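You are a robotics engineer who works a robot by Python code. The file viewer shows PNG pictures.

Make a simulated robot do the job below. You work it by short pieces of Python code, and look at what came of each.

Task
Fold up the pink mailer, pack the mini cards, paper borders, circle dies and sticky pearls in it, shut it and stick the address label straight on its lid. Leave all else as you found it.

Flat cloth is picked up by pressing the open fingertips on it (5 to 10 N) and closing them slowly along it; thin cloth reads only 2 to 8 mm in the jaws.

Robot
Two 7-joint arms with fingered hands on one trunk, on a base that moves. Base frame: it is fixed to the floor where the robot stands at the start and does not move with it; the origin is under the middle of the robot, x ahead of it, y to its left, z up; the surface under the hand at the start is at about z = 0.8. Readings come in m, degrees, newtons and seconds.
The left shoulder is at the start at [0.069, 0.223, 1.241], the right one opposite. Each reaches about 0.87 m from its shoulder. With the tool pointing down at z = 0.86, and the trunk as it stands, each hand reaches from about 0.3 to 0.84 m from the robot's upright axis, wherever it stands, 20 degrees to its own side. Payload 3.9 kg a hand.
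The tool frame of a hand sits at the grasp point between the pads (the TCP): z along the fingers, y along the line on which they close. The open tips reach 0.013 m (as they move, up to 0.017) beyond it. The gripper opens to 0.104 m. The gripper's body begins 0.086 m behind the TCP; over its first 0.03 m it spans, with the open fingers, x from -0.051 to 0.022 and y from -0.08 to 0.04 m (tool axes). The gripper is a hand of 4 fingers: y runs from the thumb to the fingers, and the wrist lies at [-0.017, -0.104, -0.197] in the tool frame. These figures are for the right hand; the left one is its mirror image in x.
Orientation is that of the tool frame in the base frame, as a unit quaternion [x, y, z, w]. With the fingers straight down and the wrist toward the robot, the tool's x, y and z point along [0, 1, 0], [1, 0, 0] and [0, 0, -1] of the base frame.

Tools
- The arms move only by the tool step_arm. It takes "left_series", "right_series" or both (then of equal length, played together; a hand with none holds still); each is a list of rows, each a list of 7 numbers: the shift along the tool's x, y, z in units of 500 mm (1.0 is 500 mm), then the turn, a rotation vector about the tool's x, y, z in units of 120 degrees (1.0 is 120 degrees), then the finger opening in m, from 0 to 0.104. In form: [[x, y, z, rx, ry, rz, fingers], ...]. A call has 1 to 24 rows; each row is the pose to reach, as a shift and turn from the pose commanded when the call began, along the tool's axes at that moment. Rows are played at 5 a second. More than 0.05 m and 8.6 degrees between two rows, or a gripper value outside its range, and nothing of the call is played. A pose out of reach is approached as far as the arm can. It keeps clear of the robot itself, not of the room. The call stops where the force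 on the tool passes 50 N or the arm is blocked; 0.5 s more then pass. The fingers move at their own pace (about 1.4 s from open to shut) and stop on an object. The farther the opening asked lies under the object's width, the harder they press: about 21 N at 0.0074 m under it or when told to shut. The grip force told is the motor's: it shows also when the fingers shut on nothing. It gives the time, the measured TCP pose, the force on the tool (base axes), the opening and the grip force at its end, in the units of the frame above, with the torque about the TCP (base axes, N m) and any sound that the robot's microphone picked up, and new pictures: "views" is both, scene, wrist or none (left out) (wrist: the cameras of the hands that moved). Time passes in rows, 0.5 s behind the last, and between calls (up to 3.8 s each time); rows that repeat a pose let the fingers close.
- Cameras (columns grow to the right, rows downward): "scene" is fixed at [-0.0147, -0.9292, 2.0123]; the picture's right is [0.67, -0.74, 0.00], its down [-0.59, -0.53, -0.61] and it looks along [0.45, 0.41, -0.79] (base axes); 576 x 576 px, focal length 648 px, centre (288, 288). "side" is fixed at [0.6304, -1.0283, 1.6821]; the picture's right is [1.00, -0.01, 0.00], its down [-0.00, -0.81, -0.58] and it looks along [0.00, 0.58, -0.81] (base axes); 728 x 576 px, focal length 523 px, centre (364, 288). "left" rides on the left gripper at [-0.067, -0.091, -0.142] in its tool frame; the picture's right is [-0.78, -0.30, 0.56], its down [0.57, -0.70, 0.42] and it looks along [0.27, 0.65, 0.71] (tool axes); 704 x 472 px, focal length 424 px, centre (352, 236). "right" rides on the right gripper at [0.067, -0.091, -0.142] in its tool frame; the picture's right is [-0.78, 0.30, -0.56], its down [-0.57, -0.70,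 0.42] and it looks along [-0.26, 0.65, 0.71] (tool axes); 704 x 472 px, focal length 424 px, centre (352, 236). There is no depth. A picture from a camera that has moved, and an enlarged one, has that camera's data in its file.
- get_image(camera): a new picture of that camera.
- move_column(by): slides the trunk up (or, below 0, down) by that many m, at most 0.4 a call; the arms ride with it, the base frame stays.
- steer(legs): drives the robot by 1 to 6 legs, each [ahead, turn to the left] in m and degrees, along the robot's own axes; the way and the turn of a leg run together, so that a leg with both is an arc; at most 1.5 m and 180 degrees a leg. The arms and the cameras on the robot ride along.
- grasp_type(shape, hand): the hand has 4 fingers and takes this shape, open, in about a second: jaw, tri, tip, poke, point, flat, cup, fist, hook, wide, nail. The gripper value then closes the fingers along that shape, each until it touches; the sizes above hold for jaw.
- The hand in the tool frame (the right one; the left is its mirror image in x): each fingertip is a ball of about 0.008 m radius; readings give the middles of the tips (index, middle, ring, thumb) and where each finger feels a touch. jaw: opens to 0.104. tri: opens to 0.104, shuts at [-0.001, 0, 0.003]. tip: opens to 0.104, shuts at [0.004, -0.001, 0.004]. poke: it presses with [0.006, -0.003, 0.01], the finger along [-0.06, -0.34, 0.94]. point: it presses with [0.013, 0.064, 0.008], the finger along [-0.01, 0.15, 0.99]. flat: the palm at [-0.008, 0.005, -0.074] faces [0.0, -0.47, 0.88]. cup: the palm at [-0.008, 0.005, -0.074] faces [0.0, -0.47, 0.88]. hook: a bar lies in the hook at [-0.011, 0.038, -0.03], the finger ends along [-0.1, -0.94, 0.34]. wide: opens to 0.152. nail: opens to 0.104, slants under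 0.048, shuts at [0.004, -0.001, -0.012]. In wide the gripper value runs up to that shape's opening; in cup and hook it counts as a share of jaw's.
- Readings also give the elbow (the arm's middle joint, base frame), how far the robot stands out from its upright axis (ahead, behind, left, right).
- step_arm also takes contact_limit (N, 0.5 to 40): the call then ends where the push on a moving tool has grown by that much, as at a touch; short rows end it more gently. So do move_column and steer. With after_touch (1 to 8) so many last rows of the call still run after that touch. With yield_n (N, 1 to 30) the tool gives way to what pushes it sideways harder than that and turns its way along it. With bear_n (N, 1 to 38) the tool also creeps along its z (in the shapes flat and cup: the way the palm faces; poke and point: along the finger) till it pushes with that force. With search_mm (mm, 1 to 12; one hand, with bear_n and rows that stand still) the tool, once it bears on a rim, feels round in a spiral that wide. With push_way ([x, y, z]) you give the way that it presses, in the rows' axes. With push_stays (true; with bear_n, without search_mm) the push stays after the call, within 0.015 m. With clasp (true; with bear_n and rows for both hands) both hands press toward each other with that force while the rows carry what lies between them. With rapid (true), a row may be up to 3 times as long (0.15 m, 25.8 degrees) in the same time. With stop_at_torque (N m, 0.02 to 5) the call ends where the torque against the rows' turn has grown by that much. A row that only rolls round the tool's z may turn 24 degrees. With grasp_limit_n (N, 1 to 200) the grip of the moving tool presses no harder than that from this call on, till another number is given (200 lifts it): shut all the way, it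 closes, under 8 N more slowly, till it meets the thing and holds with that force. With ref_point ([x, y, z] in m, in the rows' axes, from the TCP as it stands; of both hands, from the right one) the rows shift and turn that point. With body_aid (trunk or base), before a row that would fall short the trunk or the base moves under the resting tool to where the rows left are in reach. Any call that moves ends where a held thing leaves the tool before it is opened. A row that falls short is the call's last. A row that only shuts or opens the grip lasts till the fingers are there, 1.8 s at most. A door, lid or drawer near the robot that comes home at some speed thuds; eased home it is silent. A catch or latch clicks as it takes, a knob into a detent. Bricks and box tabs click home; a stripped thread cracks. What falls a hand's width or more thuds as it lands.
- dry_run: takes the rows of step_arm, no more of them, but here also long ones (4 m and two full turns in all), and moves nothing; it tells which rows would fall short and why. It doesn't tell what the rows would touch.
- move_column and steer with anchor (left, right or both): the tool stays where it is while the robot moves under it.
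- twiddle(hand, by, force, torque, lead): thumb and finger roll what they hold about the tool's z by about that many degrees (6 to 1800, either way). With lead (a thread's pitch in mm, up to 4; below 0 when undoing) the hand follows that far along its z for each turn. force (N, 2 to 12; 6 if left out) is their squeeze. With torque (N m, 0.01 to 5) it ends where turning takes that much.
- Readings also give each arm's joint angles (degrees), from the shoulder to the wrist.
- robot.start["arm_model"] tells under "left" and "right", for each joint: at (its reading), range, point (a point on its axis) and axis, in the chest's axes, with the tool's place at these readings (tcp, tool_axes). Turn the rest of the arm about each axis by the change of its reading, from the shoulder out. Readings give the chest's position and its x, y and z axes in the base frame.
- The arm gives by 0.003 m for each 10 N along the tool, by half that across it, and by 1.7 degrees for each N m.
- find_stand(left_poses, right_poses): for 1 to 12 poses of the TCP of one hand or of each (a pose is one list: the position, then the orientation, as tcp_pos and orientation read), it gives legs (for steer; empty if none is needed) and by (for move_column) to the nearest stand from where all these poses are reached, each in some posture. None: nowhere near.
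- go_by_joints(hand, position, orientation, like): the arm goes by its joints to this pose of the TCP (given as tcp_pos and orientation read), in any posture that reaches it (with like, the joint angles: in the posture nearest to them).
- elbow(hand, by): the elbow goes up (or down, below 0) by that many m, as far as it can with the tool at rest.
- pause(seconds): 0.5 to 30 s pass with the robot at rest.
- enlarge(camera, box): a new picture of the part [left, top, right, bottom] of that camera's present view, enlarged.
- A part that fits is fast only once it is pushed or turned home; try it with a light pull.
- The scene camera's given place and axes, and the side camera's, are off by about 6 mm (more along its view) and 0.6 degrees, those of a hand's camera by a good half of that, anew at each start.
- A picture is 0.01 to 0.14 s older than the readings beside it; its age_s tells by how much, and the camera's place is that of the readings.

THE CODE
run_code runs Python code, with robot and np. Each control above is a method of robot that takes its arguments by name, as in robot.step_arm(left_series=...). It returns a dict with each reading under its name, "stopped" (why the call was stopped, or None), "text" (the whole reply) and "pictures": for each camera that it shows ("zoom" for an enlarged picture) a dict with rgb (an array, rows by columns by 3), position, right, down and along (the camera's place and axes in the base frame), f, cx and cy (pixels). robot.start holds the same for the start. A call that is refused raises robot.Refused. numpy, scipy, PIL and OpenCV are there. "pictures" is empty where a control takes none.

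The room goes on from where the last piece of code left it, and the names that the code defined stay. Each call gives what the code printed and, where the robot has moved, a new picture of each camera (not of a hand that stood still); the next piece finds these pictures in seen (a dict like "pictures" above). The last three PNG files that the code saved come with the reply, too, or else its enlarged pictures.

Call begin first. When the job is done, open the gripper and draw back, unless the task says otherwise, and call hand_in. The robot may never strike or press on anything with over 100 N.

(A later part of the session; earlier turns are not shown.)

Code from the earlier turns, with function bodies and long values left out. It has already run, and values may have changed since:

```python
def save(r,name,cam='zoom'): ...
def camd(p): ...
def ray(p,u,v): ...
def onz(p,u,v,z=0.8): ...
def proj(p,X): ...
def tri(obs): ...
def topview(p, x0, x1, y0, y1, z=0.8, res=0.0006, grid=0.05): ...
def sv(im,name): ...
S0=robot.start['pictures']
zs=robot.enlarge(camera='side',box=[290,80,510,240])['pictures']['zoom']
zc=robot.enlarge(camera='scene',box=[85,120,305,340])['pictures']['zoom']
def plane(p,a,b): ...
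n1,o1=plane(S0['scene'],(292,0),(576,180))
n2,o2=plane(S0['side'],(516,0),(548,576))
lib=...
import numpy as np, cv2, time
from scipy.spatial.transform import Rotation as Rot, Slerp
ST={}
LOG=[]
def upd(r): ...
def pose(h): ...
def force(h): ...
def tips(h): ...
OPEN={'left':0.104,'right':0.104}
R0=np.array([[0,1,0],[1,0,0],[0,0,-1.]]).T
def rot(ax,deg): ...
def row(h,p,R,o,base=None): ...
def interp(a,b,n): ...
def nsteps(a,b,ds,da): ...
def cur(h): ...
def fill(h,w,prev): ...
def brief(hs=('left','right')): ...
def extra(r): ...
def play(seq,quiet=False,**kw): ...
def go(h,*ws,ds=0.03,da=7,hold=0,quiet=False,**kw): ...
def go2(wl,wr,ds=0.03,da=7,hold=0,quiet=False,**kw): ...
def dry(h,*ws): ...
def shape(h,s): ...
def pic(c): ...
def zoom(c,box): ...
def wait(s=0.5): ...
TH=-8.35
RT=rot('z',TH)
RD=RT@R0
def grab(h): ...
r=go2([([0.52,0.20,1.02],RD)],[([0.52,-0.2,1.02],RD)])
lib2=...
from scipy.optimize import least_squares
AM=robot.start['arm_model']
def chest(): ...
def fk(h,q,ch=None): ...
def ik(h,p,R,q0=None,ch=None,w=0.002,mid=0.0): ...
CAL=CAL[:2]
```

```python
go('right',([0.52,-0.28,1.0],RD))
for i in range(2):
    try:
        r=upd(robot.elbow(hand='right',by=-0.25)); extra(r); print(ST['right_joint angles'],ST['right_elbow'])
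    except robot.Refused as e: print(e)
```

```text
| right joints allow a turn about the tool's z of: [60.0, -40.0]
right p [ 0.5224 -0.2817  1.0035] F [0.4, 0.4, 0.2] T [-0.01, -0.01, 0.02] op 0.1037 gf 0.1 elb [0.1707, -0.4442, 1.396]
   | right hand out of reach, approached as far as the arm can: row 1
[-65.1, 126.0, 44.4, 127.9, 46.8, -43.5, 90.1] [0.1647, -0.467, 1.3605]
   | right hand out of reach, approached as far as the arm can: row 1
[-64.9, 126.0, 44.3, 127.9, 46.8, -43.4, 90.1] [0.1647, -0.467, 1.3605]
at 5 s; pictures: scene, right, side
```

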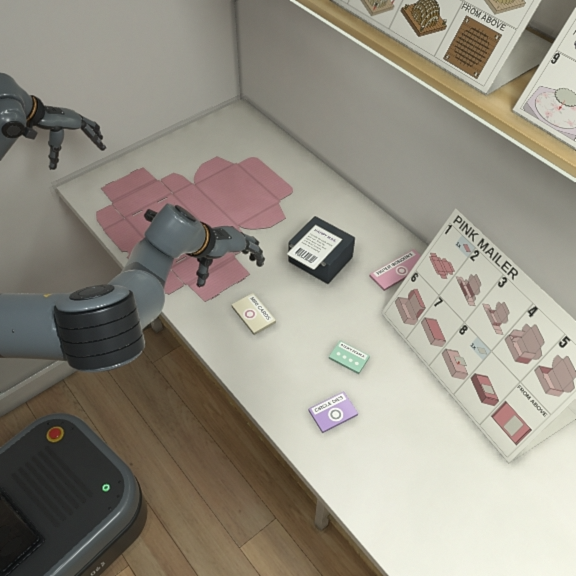

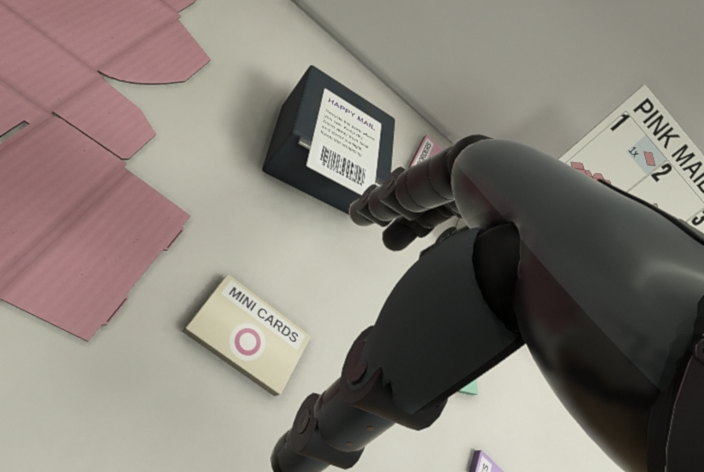

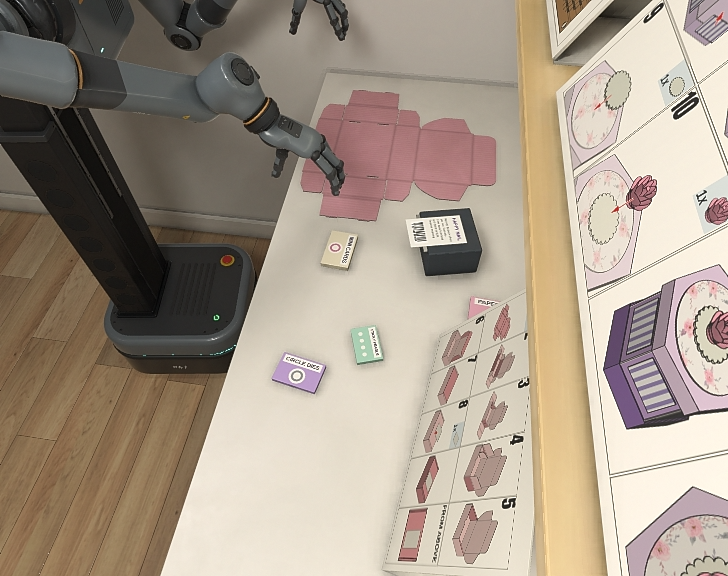

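```python
grab('right')
tp=np.array([0.5,-0.3,1.03])
qt=ik('right',tp,RD,[13,25,-10,130,15,-100,17],mid=0.1)
print(qt[:3])
q0=np.array(ST['right_joint angles'])
for t in np.linspace(0,1,11):
    p,R,pts=fk('right',q0+(qt[0]-q0)*t); print(p,pts[3],pts[5],R[:,2])
```

```text
(array([   8.1981,   26.0513,   -0.4755,  132.6325,   16.6359, -102.1678,   25.4677]), np.float64(5.884438579699944e-06), np.float64(0.0003263767974436373))
[ 0.5219 -0.2814  1.0039] [ 0.1622 -0.4664  1.3593] [ 0.4157 -0.2821  1.2002] [ 0.0021 -0.0031 -1.    ]
[ 0.5283 -0.3554  1.044 ] [ 0.1177 -0.4863  1.3484] [ 0.4062 -0.3257  1.2285] [ 0.0866 -0.1153 -0.9896]
[ 0.5198 -0.4174  1.0725] [ 0.0779 -0.501   1.3235] [ 0.3913 -0.3628  1.2466] [ 0.1282 -0.2007 -0.9712]
[ 0.5031 -0.4644  1.0862] [ 0.0462 -0.5095  1.2864] [ 0.3751 -0.3917  1.254 ] [ 0.1359 -0.2535 -0.9578]
[ 0.4848 -0.4939  1.0853] [ 0.0255 -0.511   1.2403] [ 0.3614 -0.4112  1.2519] [ 0.1217 -0.2719 -0.9546]
[ 0.4707 -0.5045  1.0728] [ 0.0175 -0.5047  1.1886] [ 0.3532 -0.4202  1.2428] [ 0.0965 -0.2587 -0.9611]
[ 0.4643 -0.4958  1.054 ] [ 0.0227 -0.4901  1.1358] [ 0.352  -0.4178  1.2304] [ 0.0686 -0.2203 -0.973 ]
[ 0.4664 -0.4685  1.0351] [ 0.0404 -0.4668  1.0858] [ 0.3577 -0.4038  1.219 ] [ 0.0429 -0.1654 -0.9853]
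[ 0.4757 -0.4247  1.022 ] [ 0.0684 -0.4349  1.0427] [ 0.3688 -0.3789  1.2126] [ 0.0216 -0.1044 -0.9943]
[ 0.4885 -0.3672  1.0194] [ 0.1037 -0.395   1.0097] [ 0.3823 -0.344   1.2144] [ 0.0066 -0.0468 -0.9989]
[ 0.5  -0.3   1.03] [ 0.1426 -0.3479  0.989 ] [ 0.3942 -0.3014  1.2265] [ 0. -0. -1.]
at 5 s; pictures: none, as the robot has not moved
```

```python
r=upd(robot.go_by_joints(hand='right',position=list(tp),orientation=list(Rot.from_matrix(RD).as_quat()),like=list(qt[0]))); extra(r); print(ST['right_joint angles']); brief()
for p,R in [([0.55,-0.17,0.97],RD),([0.58,-0.12,0.95],rot('z',25)@RD),([0.62,-0.12,0.93],rot('z',50)@RD),([0.62,-0.15,0.98],rot('z',0)@RD)]:
    go('right',(p,R)); wait(0.5); grab('right')
go('right',([0.52,-0.22,1.0],RD))
```

```text
[5.1, 47.0, -4.7, 134.9, 30.1, -93.5, 41.5]
left p [0.5189 0.2025 1.0199] F [-0.1, -0.8, -0.7] T [0.0, 0.01, 0.0] op 0.1037 gf 0.0 elb [0.1735, 0.3034, 0.9787]
right p [ 0.5003 -0.2991  1.0287] F [-0.3, 0.1, -1.5] T [-0.01, 0.0, -0.01] op 0.1037 gf 0.1 elb [0.1234, -0.4305, 1.0429]
   | right joints allow a turn about the tool's z of: [30.0, -240.0]
right p [ 0.5485 -0.1709  0.9716] F [0.2, -0.3, -0.1] T [-0.02, -0.02, 0.01] op 0.1037 gf 0.0 elb [0.1982, -0.3728, 1.0251]
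   | left_mean force: [0.07, 0.16, 0.06] | right_mean force: [-0.22, 0.26, -0.03]
   | right joints allow a turn about the tool's z of: [70.0, -210.0]
right p [ 0.5827 -0.1197  0.9521] F [-0.1, 0.0, 0.3] T [0.0, -0.03, 0.04] op 0.1037 gf 0.0 elb [0.2241, -0.3677, 1.0384]
   | left_mean force: [0.28, -0.26, -0.16] | right_mean force: [-0.23, 0.26, -0.1]
   | right joints allow a turn about the tool's z of: [130.0, -110.0]
right p [ 0.6173 -0.1202  0.9284] F [-0.2, 0.0, -0.2] T [-0.02, -0.03, -0.01] op 0.1037 gf 0.0 elb [0.2519, -0.372, 1.0638]
   | left_mean force: [-0.13, -0.03, -0.17] | right_mean force: [0.18, -0.27, 0.01]
   | right joints allow a turn about the tool's z of: [50.0, -170.0]
right p [ 0.6216 -0.149   0.9794] F [-0.3, 0.7, -0.5] T [-0.01, -0.04, 0.03] op 0.1037 gf 0.1 elb [0.2535, -0.3466, 1.0492]
   | left_mean force: [0.33, 0.36, 0.03] | right_mean force: [-0.08, 0.1, -0.23]
   | right joints allow a turn about the tool's z of: [30.0, -240.0]
right p [ 0.5171 -0.222   1.0003] F [-0.6, -0.2, -0.5] T [-0.03, -0.01, 0.02] op 0.1037 gf 0.0 elb [0.1612, -0.407, 1.0329]
at 17 s; pictures: scene, right, side
```

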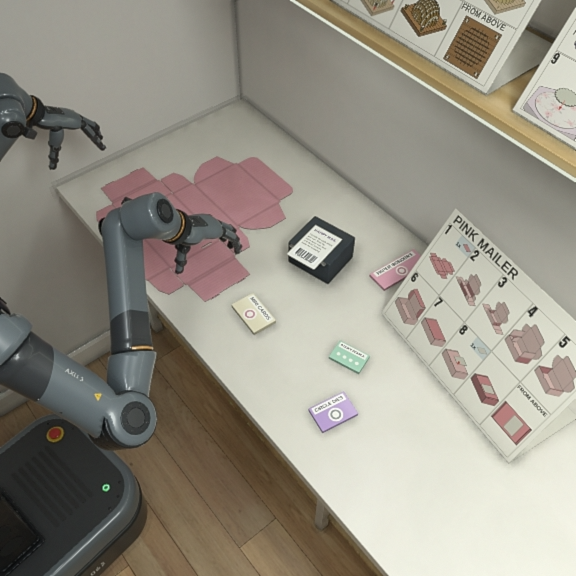

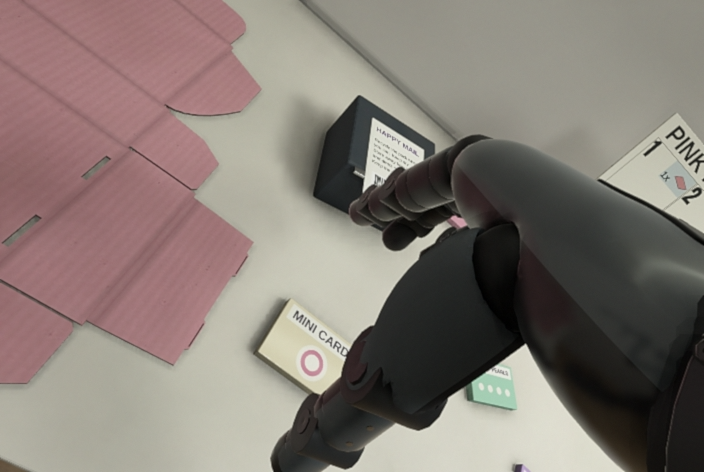

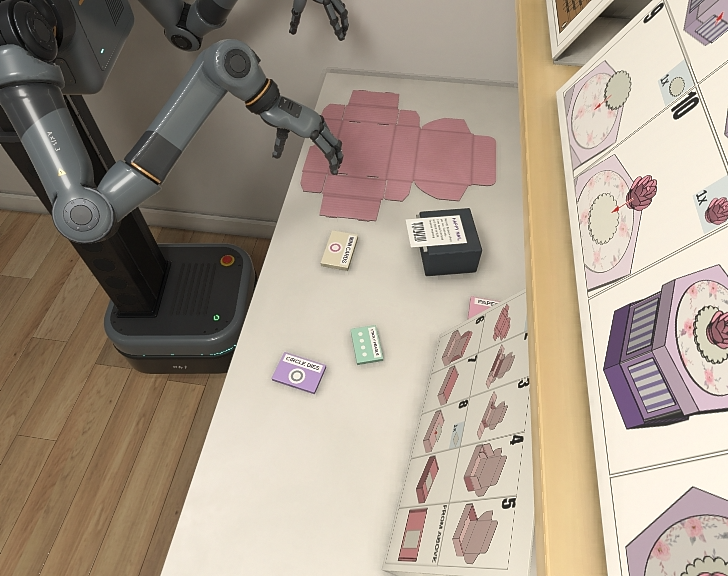

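```python
def uv_(p): return (RT.T@np.asarray(p,float))
def xy_(u,v,z): return RT@np.array([u,v,z],float)
go('right',([0.50,-0.32,1.0],RD),quiet=True)
for p,R in [([0.55,0.15,0.96],RD),([0.58,0.12,0.94],rot('z',25)@RD),([0.60,0.05,0.95],rot('z',-20)@RD),([0.64,0.12,1.0],rot('z',5)@RD)]:
    go('left',(p,R)); wait(0.5); grab('left'); print(uv_(ST['left_elbow']),ST['stands out'])
go('left',([0.50,0.15,1.0],RD))
ims=[cv2.resize(c[1]['rgb'],(352,236)) for c in CAL]
while len(ims)%4: ims.append(ims[0]*0)
sv(np.vstack([np.hstack(ims[i:i+4]) for i in range(0,len(ims),4)]),'a.png')
```

```text
| left joints allow a turn about the tool's z of: [220.0, -70.0]
left p [0.5508 0.1482 0.9592] F [0.1, -0.3, -1.0] T [0.0, -0.01, 0.0] op 0.1037 gf 0.1 elb [0.1732, 0.2831, 0.9722]
   | left_mean force: [-0.11, 0.2, 0.18] | right_mean force: [-0.05, 0.42, -0.38]
[0.1298 0.3054 0.9769] [0.63, 0.235, 0.352, 0.519]
   | left joints allow a turn about the tool's z of: [240.0, -50.0]
left p [0.5806 0.1216 0.9404] F [0.3, 0.8, 0.0] T [0.02, -0.02, 0.02] op 0.1037 gf 0.1 elb [0.2067, 0.2677, 0.984]
   | left_mean force: [-0.06, -0.08, 0.04] | right_mean force: [-0.18, -0.1, -0.09]
[0.1646 0.2922 0.9842] [0.653, 0.235, 0.332, 0.519]
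   | left joints allow a turn about the tool's z of: [140.0, -90.0]
left p [0.5992 0.0487 0.9524] F [0.0, 0.2, 0.3] T [0.01, 0.0, 0.0] op 0.1037 gf 0.0 elb [0.2443, 0.2874, 1.013]
   | left_mean force: [-0.12, 0.36, -0.08] | right_mean force: [-0.07, 0.03, 0.22]
[0.2003 0.3191 1.0118] [0.682, 0.235, 0.356, 0.519]
   | left joints allow a turn about the tool's z of: [130.0, -80.0]
left p [0.6396 0.1209 0.9972] F [-0.2, -1.2, 0.4] T [0.0, 0.02, 0.03] op 0.1037 gf 0.1 elb [0.2623, 0.2822, 1.0257]
   | left_mean force: [-0.01, -0.1, 0.07] | right_mean force: [0.14, -0.18, 0.41]
[0.2185 0.3173 1.0257] [0.717, 0.235, 0.353, 0.519]
   | left joints allow a turn about the tool's z of: [240.0, -40.0]
left p [0.499  0.1521 1.0004] F [0.1, 0.1, 0.9] T [-0.03, 0.0, 0.0] op 0.1037 gf 0.0 elb [0.1578, 0.3257, 0.9832]
at 27 s; pictures: scene, right, left, side, a.png
```

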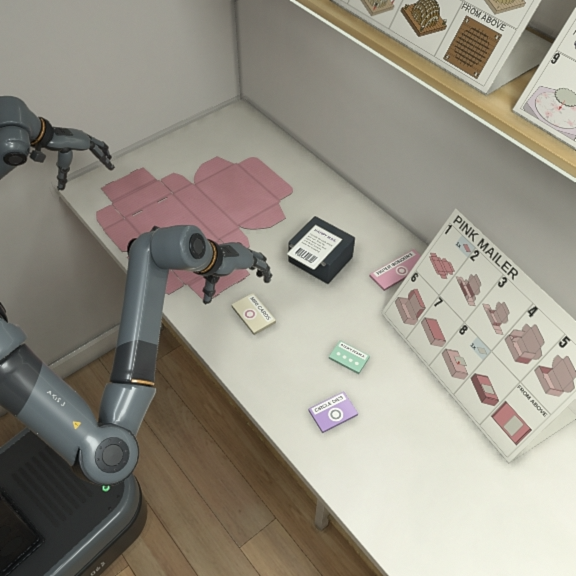

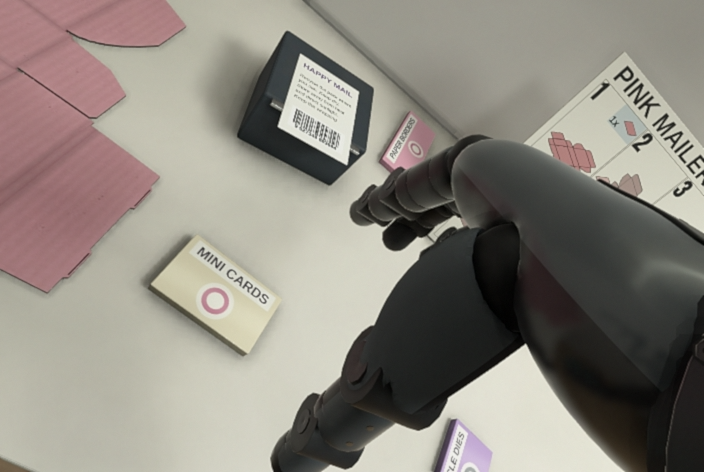

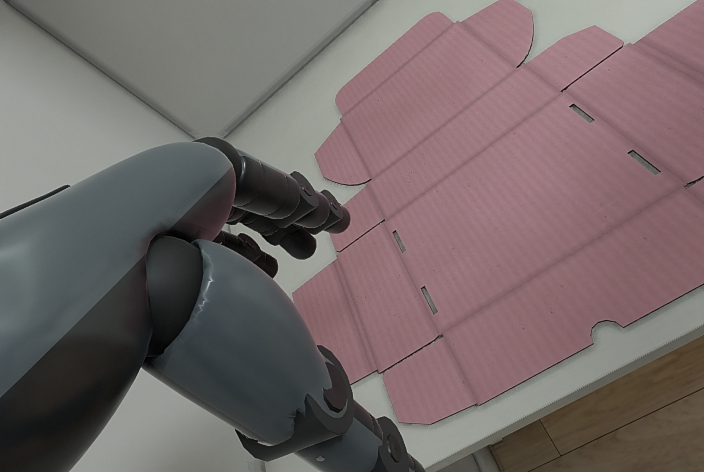

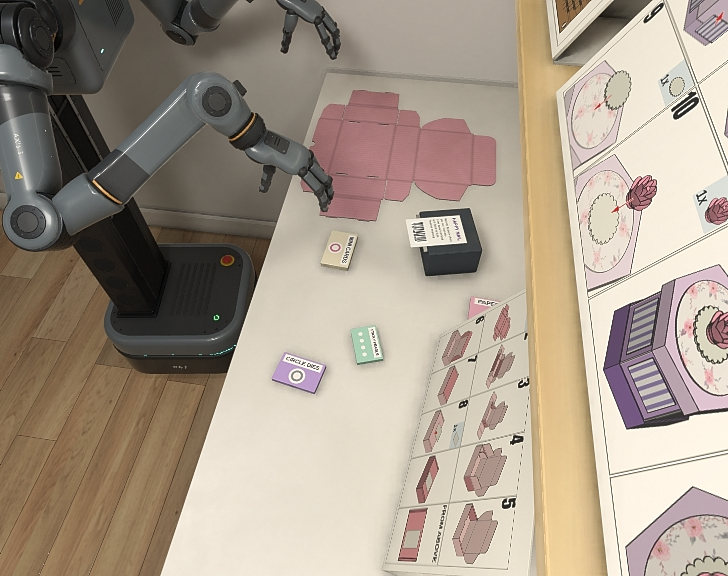

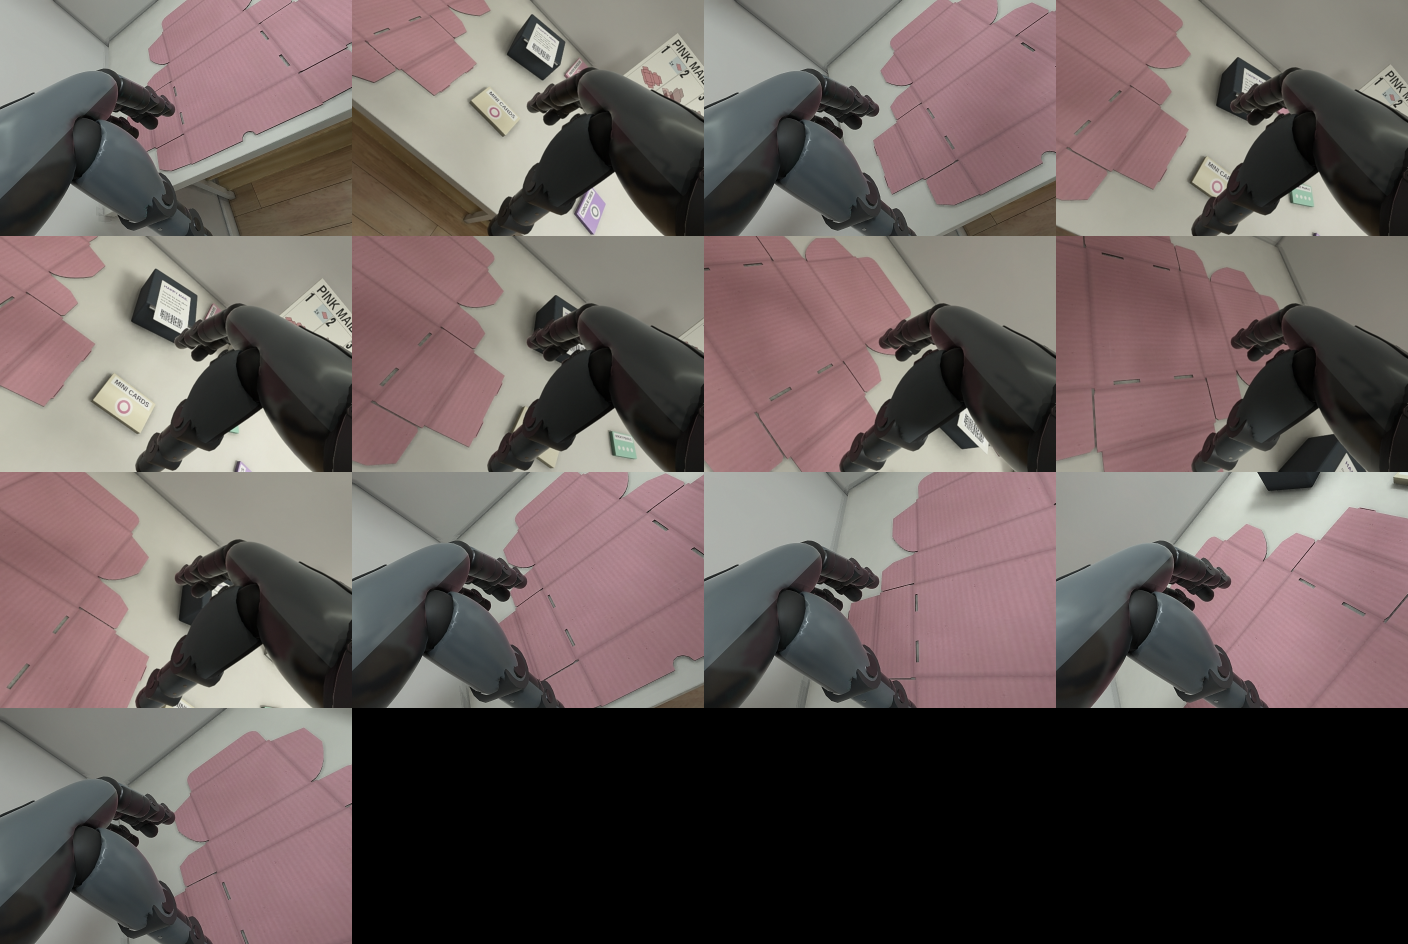

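```python
polyR=np.array([(340,205),(360,175),(440,143),(480,125),(545,138),(704,228),(704,472),(258,472),(268,435),(333,370),(368,315),(383,268),(375,245),(345,232)])
def handmask(h):
    m=np.ones((472,704),np.uint8)*255; cv2.fillPoly(m,[polyR],0)
    return m if h=='right' else m[:,::-1].copy()
def pink(rgb):
    f=rgb.astype(np.float32); d=f[...,0]-f[...,1]
    m=(d>25).astype(np.float32)
    lev=cv2.GaussianBlur(d*m,(0,0),12)/(cv2.GaussianBlur(m,(0,0),12)+1e-4); lev=np.maximum(lev,30)
    return np.clip((d/lev-0.2)/0.6,0,1)
X0,X1,Y0,Y1,RES=0.44,1.0,-0.25,0.34,0.0005
def rect(p,img,z=0.802):
    H=int((X1-X0)/RES); W=int((Y1-Y0)/RES)
    xs=X1-(np.arange(H)+.5)*RES; ys=Y1-(np.arange(W)+.5)*RES
    X=np.stack(list(np.meshgrid(xs,ys,indexing='ij'))+[np.full((H,W),z)],-1)
    uv=proj(p,X).astype(np.float32)
    c=camd(p); dep=(X-c['pos'])@c['R'][2]; uv[dep<0.02]=-100
    return cv2.remap(img,uv[...,0]-.5,uv[...,1]-.5,cv2.INTER_LINEAR,borderValue=0)
def px2X(c,r,z=0.802): return np.array([X1-(r+.5)*RES,Y1-(c+.5)*RES,z])
ref=rect(zs,pink(zs['rgb']))
refb=cv2.GaussianBlur(ref,(0,0),2)
pts=cv2.goodFeaturesToTrack(refb,60,0.03,30,blockSize=25)[:,0].astype(int)
views=[(h,p) for h,p,_ in CAL]+[('side',zs),('scene',zc)]
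OBS=[]
for k,(h,p) in enumerate(views):
    im=cv2.GaussianBlur(rect(p,pink(p['rgb'])),(0,0),2)
    m=handmask(h) if h in('left','right') else np.full(p['rgb'].shape[:2],255,np.uint8)
    m[:3]=0;m[-3:]=0;m[:,:3]=0;m[:,-3:]=0
    mk=rect(p,m)>250
    n=0; ds=[]
    for j,(c,r_) in enumerate(pts):
        w=22; s=55 if h=='scene' else 35
        if min(c,r_)<w+1 or r_+w>=ref.shape[0] or c+w>=ref.shape[1]: continue
        T=refb[r_-w:r_+w+1,c-w:c+w+1]
        I=np.pad(im,100)[r_-w-s+100:r_+w+s+101,c-w-s+100:c+w+s+101]
        res=cv2.matchTemplate(I,T,cv2.TM_CCOEFF_NORMED); _,mx,_,loc=cv2.minMaxLoc(res)
        cc,rr=c+loc[0]-s,r_+loc[1]-s
        if mx>0.9 and np.pad(mk,100)[rr-w+100:rr+w+101,cc-w+100:cc+w+101].all() and 0<loc[0]<2*s and 0<loc[1]<2*s:
            ds.append((j,cc,rr,cc-c,rr-r_))
    if ds:
        ds=np.array(ds); med=np.median(ds[:,3:],0)
        ds=ds[np.linalg.norm(ds[:,3:]-med,axis=1)<14]
        for j,cc,rr,_,_ in ds: OBS.append((k,j,proj(p,px2X(cc,rr))))
        print(k,h,len(ds),med*RES)
v=np.dstack([ref*255]*3).astype(np.uint8).copy()
for j,(c,r_) in enumerate(pts): cv2.circle(v,(int(c),int(r_)),4,(255,0,0),-1); cv2.putText(v,str(j),(int(c)+5,int(r_)),0,0.6,(0,150,255),2)
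sv(v,'a.png')
```

```text
0 left 15 [-0.0035  0.0095]
1 right 18 [0.0015 0.0035]
2 left 18 [-0.001  0.011]
3 right 18 [0.0033 0.0025]
4 right 11 [0.003 0.003]
5 right 16 [0.0035 0.0037]
6 right 10 [-0.0005  0.004 ]
7 right 15 [-0.0025  0.0033]
8 right 13 [0.002  0.0035]
9 left 11 [-0.003  0.01 ]
10 left 8 [-0.003   0.0115]
11 left 8 [-0.004   0.0075]
12 left 8 [-0.0025  0.011 ]
13 side 51 [0. 0.]
14 scene 24 [0.0015 0.019 ]
at 27 s; pictures: a.png
```

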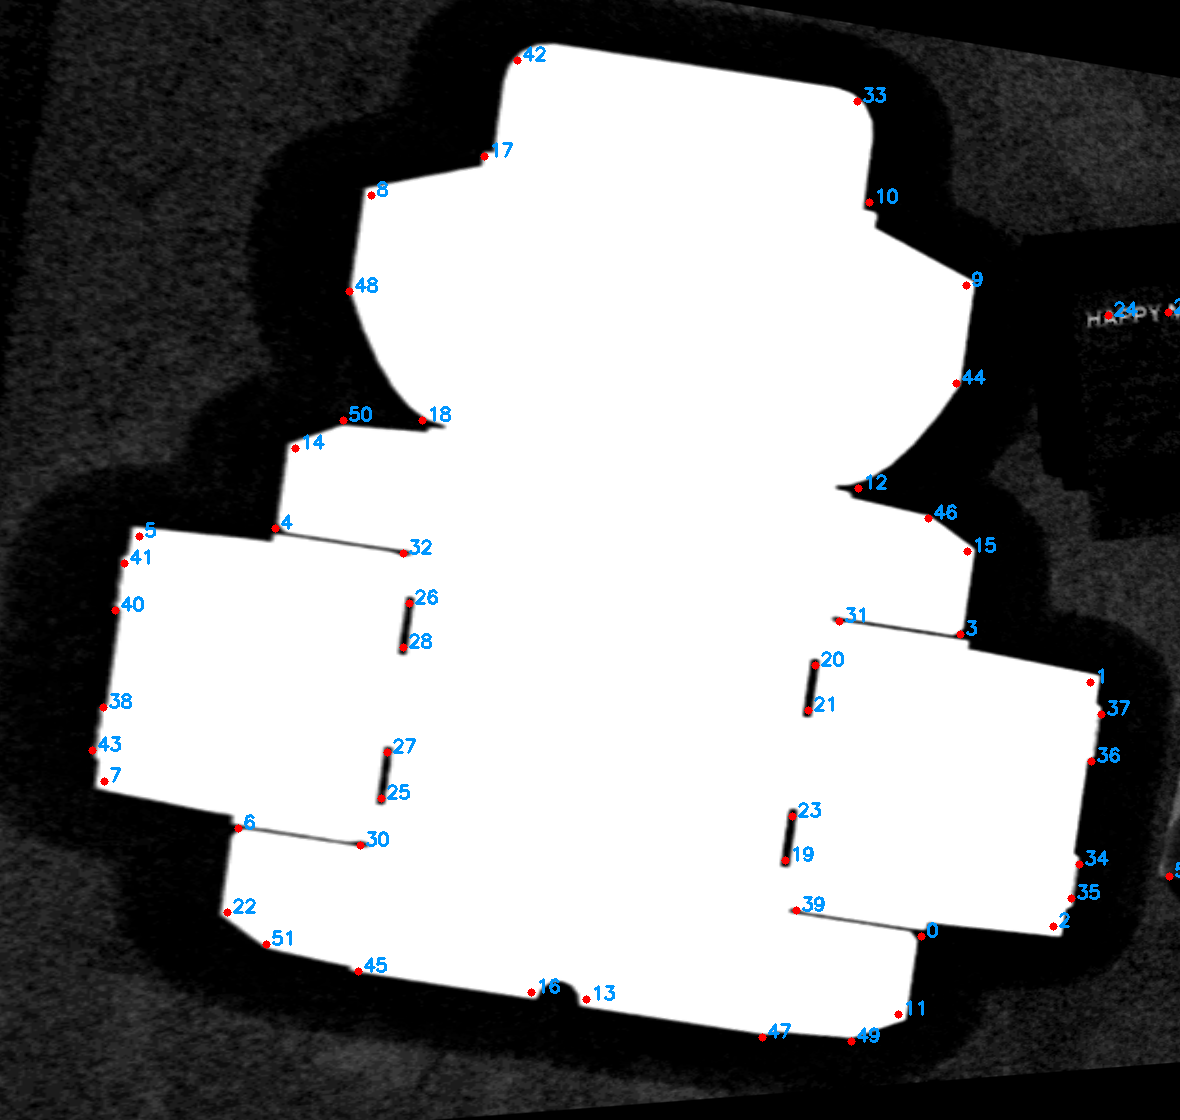

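```python
shape('right','poke'); print(ST['right_fingertips'],ST['right_opening'])
go('right',([0.55,-0.42,0.84],RD))
wait(0.5)
r=go('right',([0.55,-0.42,0.80],RD),ds=0.003,contact_limit=2)
print(r['text']); print(tips('right'))
wait(1); brief(['right']); print(tips('right'))
p=pose('right')[0]
def zoomat(c,X,size=0.2,p=None):
    p=p or pic(c); uv=proj(p,X); d=np.linalg.norm(np.array(p['position'])-X); H,W=p['rgb'].shape[:2]
    hh=size/2*p['f']/d; hw=hh*W/H
    l=int(np.clip(uv[0]-hw,0,W-2*hw)); t=int(np.clip(uv[1]-hh,0,H-2*hh))
    return zoom(c,[l,t,min(W,l+2*hw),min(H,t+2*hh)])
sv(zoomat('side',p+[0,0,0.06],0.25)['rgb'],'a.png'); sv(zoomat('scene',p+[0,0,0.06],0.25)['rgb'],'b.png')
```

```text
[[0.0062, -0.0037, 0.0023], [-0.0109, -0.0027, -0.0438], [-0.0311, -0.0073, -0.049], [0.0175, 0.0014, -0.0341]] 0.0
   | right joints allow a turn about the tool's z of: [170.0, -190.0]
right p [ 0.5476 -0.4187  0.8414] F [-0.1, 0.7, -0.1] T [0.02, 0.01, -0.01] op 0.0 gf 0.1 elb [0.0909, -0.4205, 1.0289]
   | left_mean force: [-0.18, 0.45, 0.08] | right_mean force: [0.21, 0.33, -0.08]
   | right_touch: [[0.0115, 0.0022, 0.0114], -, -, -] | right joints allow a turn about the tool's z of: [160.0, -120.0] | stopped in row 12 (right hand): the force on the tool changed by as much as was asked; the commanded pose now lies on the row's line, as far along as the tool got
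right p [ 0.5508 -0.4206  0.8122] F [0.0, 0.3, 0.6] T [0.01, -0.03, -0.01] op 0.0 gf 0.0 elb [0.0985, -0.4163, 1.0294]
clock: 34.2
left_tcp_pos: [0.4998, 0.1514, 1.0]
left_orientation: [0.757, 0.654, -0.001, 0.003]
left_contact_force: [-0.4, 1.0, 0.9]
left_wrist_torque: [-0.03, 0.04, 0.0]
left_opening: 0.1037
left_grip_force: 0.0
left_shape: jaw
left_fingertips: [[-0.0126, 0.0587, 0.0029], [0.0115, 0.0598, 0.0035], [0.0356, 0.0598, 0.0001], [-0.0001, -0.0597, 0.0004]]
left_joint angles: [12.0, 23.2, -21.9, 132.3, 12.8, -97.6, 28.7]
left_elbow: [0.1614, 0.3255, 0.9818]
right_tcp_pos: [0.5508, -0.4206, 0.8122]
right_orientation: [0.756, 0.654, 0.001, -0.002]
right_contact_force: [0.0, 0.3, 0.6]
right_wrist_torque: [0.01, -0.03, -0.01]
right_opening: 0.0
right_grip_force: 0.0
right_shape: poke
right_fingertips: [[0.0072, 0.0007, 0.0034], [-0.0108, -0.0041, -0.0457], [-0.0301, -0.0067, -0.0534], [0.0068, -0.0043, -0.0399]]
right_touch: [[0.0115, 0.0022, 0.0114], -, -, -]
right_joint angles: [-0.8, 42.8, -9.7, 97.7, 27.1, -54.1, 25.5]
right_elbow: [0.0985, -0.4163, 1.0294]
right joints allow a turn about the tool's z of: [160.0, -120.0]
trunk travel left (down, up): [-0.693, 0.247]
robot x, y, heading: [0.0017, 0.0037, 0.0]
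stands out: [0.593, 0.235, 0.395, 0.489]
chest position: [-0.0003, -0.0006, 1.2413]
chest axes: [[1.0, 0.0, 0.0], [0.0, 1.0, 0.0], [0.0, 0.0, 1.0]]
stopped in row 12 (right hand): the force on the tool changed by as much as was asked; the commanded pose now lies on the row's line, as far along as the tool got
[[ 0.5525 -0.4136  0.8088]
 [ 0.5452 -0.4309  0.8579]
 [ 0.5399 -0.4497  0.8655]
 [ 0.5476 -0.4134  0.8521]]
   | left_mean force: [-0.46, 0.04, -0.01] | right_mean force: [-0.15, 0.11, 0.71] | right_touch: [[0.011, 0.0022, 0.0119], -, -, -]
right p [ 0.5513 -0.4197  0.8111] F [0.2, -0.8, 1.0] T [0.01, -0.05, -0.03] op 0.0 gf 0.0 elb [0.0974, -0.4142, 1.0252]
[[ 0.553  -0.4127  0.8077]
 [ 0.5457 -0.43    0.8568]
 [ 0.5404 -0.4488  0.8644]
 [ 0.5481 -0.4125  0.851 ]]
at 35 s; pictures: scene, right, side, a.png, b.png
```

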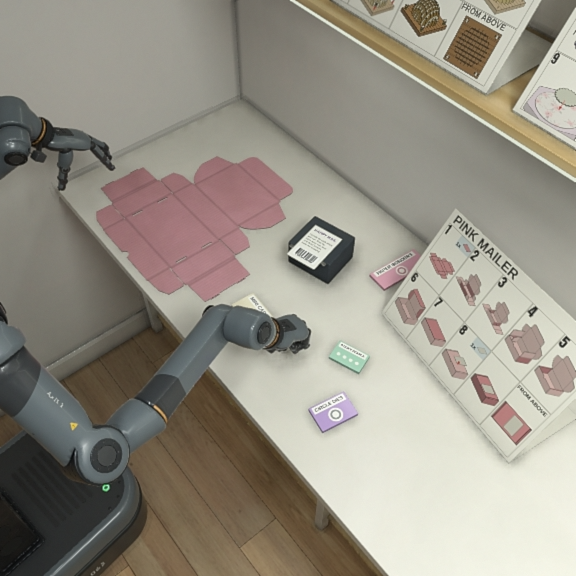

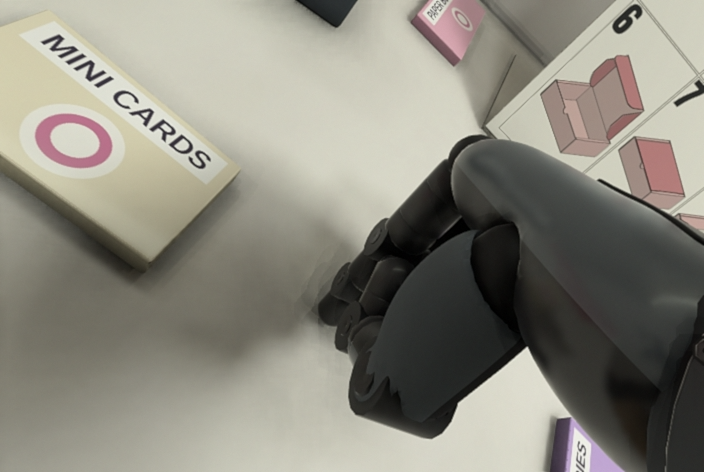

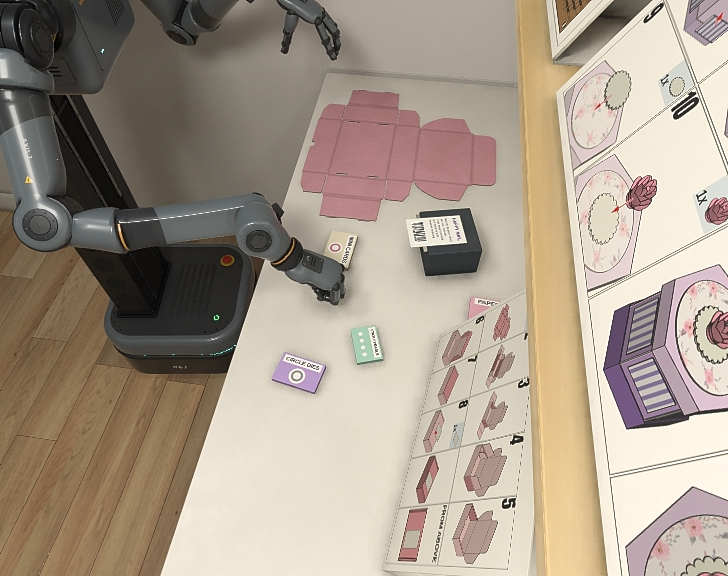

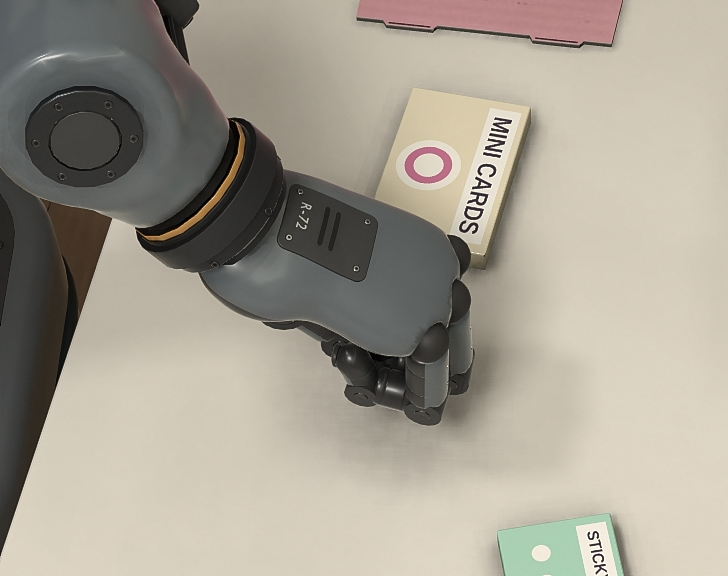

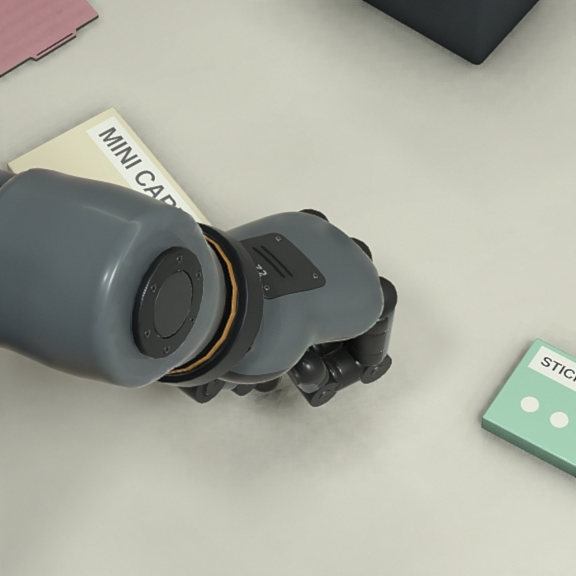

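```python
go('right',([0.52,-0.35,0.92],RD),quiet=True)
names=['left','right','side','scene']
good=[j for j in range(len(pts)) if j not in (24,29,45,47,16,13) and sum(1 for o in OBS if o[1]==j)>=3]
ob=[o for o in OBS if o[1] in good]
def corr(p,x):
    c=camd(p); Rn=Rot.from_rotvec(x[3:]).as_matrix()@c['R']
    q=dict(p); q['position']=c['pos']+x[:3]@c['R']; q['right'],q['down'],q['along']=Rn
    return q
def ortho(p):
    c=camd(p); U,_,Vt=np.linalg.svd(c['R']); q=dict(p); q['right'],q['down'],q['along']=U@Vt; return q
P0=np.array([px2X(*pts[j]) for j in good])
def resid(x):
    C=x[:24].reshape(4,6); z0=x[24]; P=x[25:].reshape(-1,3); out=[]
    vs=[corr(p,C[names.index(h)]) for h,p in views]
    for k,j,uv in ob:
        X=P[good.index(j)]; d=np.linalg.norm(X-vs[k]['position'])
        out+=list((proj(vs[k],X)-uv)*d/vs[k]['f']/0.0005)
    sg=np.array([[.003]*3+[.006]*3]*2+[[.006,.006,.012]+[.01]*3]*2)
    out+=list((C/sg).ravel()); out+=list((P[:,2]-z0)/0.003); out.append((z0-0.803)/0.002)
    return np.array(out)
s=least_squares(resid,np.r_[np.zeros(24),0.803,P0.ravel()],loss='soft_l1',x_scale=0.001)
C=s.x[:24].reshape(4,6); P=s.x[25:].reshape(-1,3)
print(C, s.x[24]); rr=resid(s.x)[:2*len(ob)].reshape(-1,2)*0.5; print('rms mm',np.sqrt((rr**2).mean()),np.median(np.abs(rr)))
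for j,X in zip(good,P): print(j,uv_(X),sum(1 for o in ob if o[1]==j))
print(S0['side']['right'],S0['left']['right'],S0['left']['position'])
```

```text
[[ 0.007  -0.0031  0.0015 -0.004   0.0096 -0.0053]
 [ 0.0006 -0.0026 -0.0109  0.0133  0.0026  0.005 ]
 [ 0.0065 -0.0006 -0.0006 -0.0003  0.0139 -0.0056]
 [-0.0043 -0.0022 -0.0005 -0.0035 -0.0063 -0.0004]] 0.8038460851065282
rms mm 0.5301658857186856 0.2796676958859023
0 [ 0.5338 -0.0426  0.8041] 5
1 [ 0.6723 -0.1088  0.8033] 6
2 [ 0.549  -0.1075  0.8041] 5
3 [ 0.6864 -0.0409  0.8027] 7
6 [0.5374 0.298  0.8069] 3
9 [ 0.8594 -0.0199  0.8023] 4
10 [0.8928 0.0339 0.8018] 5
11 [ 0.4939 -0.0362  0.8038] 3
12 [0.7517 0.0201 0.8017] 12
15 [ 0.7282 -0.0389  0.8027] 8
17 [0.8869 0.2254 0.8035] 4
18 [0.7523 0.237  0.804 ] 8
19 [0.5616 0.0295 0.8041] 9
20 [0.6602 0.0283 0.8033] 12
21 [0.6375 0.0285 0.8036] 12
22 [0.4955 0.2969 0.8079] 3
23 [0.5839 0.0293 0.8038] 10
25 [0.563  0.2309 0.8059] 7
26 [0.6609 0.2309 0.8049] 8
27 [0.5859 0.2311 0.8059] 6
28 [0.639  0.2306 0.8052] 8
30 [0.5382 0.2385 0.8056] 6
31 [0.6847 0.0212 0.8021] 4
32 [0.6856 0.2378 0.8044] 5
33 [0.9418 0.0463 0.8022] 4
35 [ 0.5643 -0.1147  0.8043] 5
36 [ 0.6332 -0.1149  0.8039] 6
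37 [ 0.6573 -0.1162  0.8029] 3
39 [0.5378 0.0217 0.8036] 8
44 [ 0.8105 -0.0216  0.8018] 8
46 [ 0.7414 -0.0171  0.8029] 8
48 [0.8103 0.2814 0.8047] 4
50 [0.7465 0.2765 0.8041] 3
51 [0.4826 0.2757 0.8077] 3
[ 1.    -0.005  0.   ] [-0.2952 -0.7753 -0.5583] [0.3329 0.0482 1.1089]
at 37 s; pictures: scene, right, side
```

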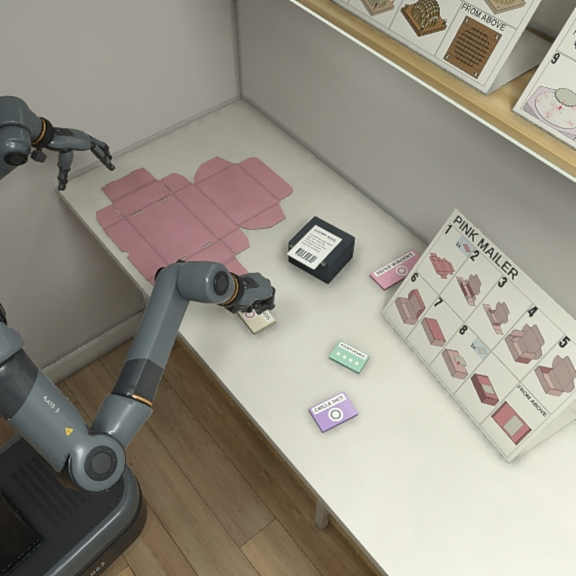

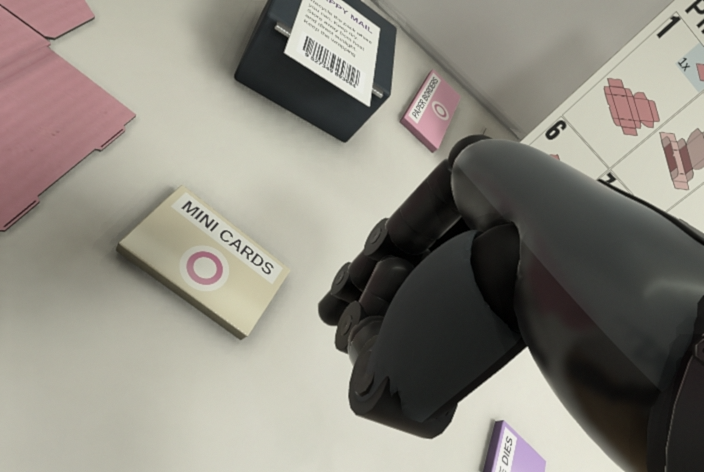

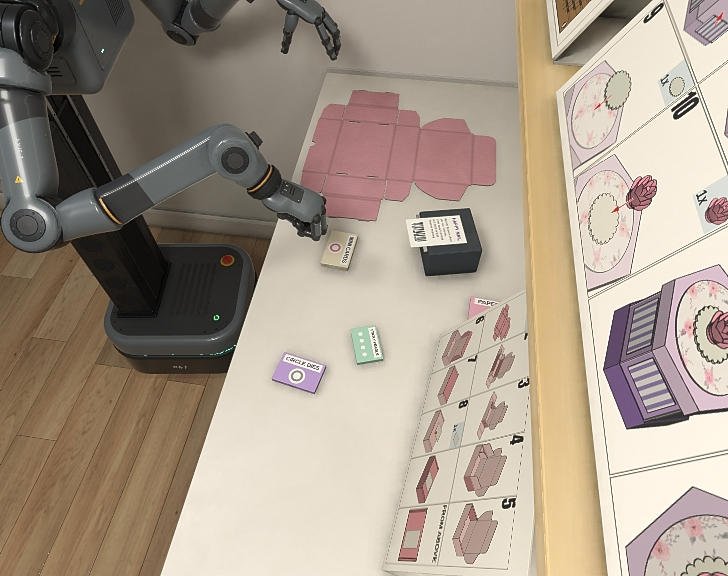

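```python
def resid(x):
    C=x[:24].reshape(4,6); z0=x[24]; P=x[25:].reshape(-1,3); out=[]
    vs=[corr(p,C[names.index(h)]) for h,p in views]
    for k,j,uv in ob:
        X=P[good.index(j)]; d=np.linalg.norm(X-vs[k]['position'])
        out+=list((proj(vs[k],X)-uv)*d/vs[k]['f']/0.0005)
    sg=np.array([[.002]*3+[.004]*3]*2+[[.004,.004,.008]+[.007]*3]*2)
    out+=list((C/sg).ravel()); out+=list((P[:,2]-z0)/0.0003); out.append((z0-0.803)/0.001)
    return np.array(out)
s=least_squares(resid,s.x,loss='soft_l1',x_scale=0.001)
C=s.x[:24].reshape(4,6); P=s.x[25:].reshape(-1,3)
print(C, s.x[24]); rr=resid(s.x)[:2*len(ob)].reshape(-1,2)*0.5; print('rms mm',np.sqrt((rr**2).mean()),np.median(np.abs(rr)))
for k in range(len(views)):
    e=np.array([rr[i] for i,o in enumerate(ob) if o[0]==k]); print(k,views[k][0],e.mean(0),e.std(0))
CC={n:C[i].copy() for i,n in enumerate(names)}
shape('right','jaw'); wait(0.5)
def drawtips(p,h,im=None,col=(255,255,0)):
    im=p['rgb'].copy() if im is None else im
    for t in tips(h):
        uv=proj(p,t); d=(t-np.array(p['position']))@np.array(p['along'])
        cv2.circle(im,(int(uv[0]*16-8),int(uv[1]*16-8)),int(16*0.008*p['f']/d),col,1,cv2.LINE_AA,4)
    return im
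out=[]
for h,box in (('right',[320,160,470,260]),('left',[234,160,384,260])):
    z=zoom(h,box); im=np.clip((z['rgb']/255.)**0.6*255,0,255).astype(np.uint8)
    im=drawtips(z,h,im,(255,0,0)); im=drawtips(corr(z,CC[h]),h,im,(0,255,0)); out.append(im)
sv(np.hstack(out),'a.png')
z=zoomat('side',pose('right')[0],0.16); im=drawtips(z,'right',None,(255,0,0)); sv(drawtips(corr(z,CC['side']),'right',im,(0,255,0)),'b.png')
z=zoomat('scene',pose('left')[0],0.2); im=drawtips(z,'left',None,(255,0,0)); sv(drawtips(corr(z,CC['scene']),'left',im,(0,255,0)),'c.png')
```

```text
[[ 0.0062 -0.0028  0.0009 -0.0027  0.0072 -0.0042]
 [-0.0005 -0.0009 -0.01    0.0095  0.0014  0.0047]
 [-0.0025 -0.0045  0.005   0.002   0.0063 -0.0024]
 [-0.0075 -0.      0.0042 -0.0053 -0.008   0.0036]] 0.8033373491698187
rms mm 0.5915180790927643 0.32629314652212027
0 left [ 0.4581 -0.0252] [0.3306 0.2887]
1 right [ 0.9669 -0.0478] [0.4521 0.3357]
2 left [-1.056  0.317] [0.4054 0.2065]
3 right [-0.8697  0.5119] [0.3306 0.2846]
4 right [-1.2359 -0.189 ] [0.4025 0.3863]
5 right [ 0.1178 -0.8118] [0.2348 0.3943]
6 right [ 0.4623 -0.4335] [0.4158 0.1459]
7 right [-0.3535  0.0556] [0.3231 0.463 ]
8 right [0.3887 0.7617] [0.2774 0.3708]
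9 left [-0.0681 -0.2269] [0.2334 0.311 ]
10 left [0.5911 0.3689] [0.13   0.3189]
11 left [ 0.3114 -0.2423] [0.4012 0.3155]
12 left [-0.0813 -0.5169] [0.2125 0.4245]
13 side [ 0.0019 -0.0091] [0.2058 0.2688]
14 scene [-0.0314 -0.0015] [0.3822 0.2458]
   | left_mean force: [0.18, 0.43, -0.12] | right_mean force: [-0.21, -0.03, -0.27]
at 38 s; pictures: scene, right, side, a.png, b.png, c.png
```

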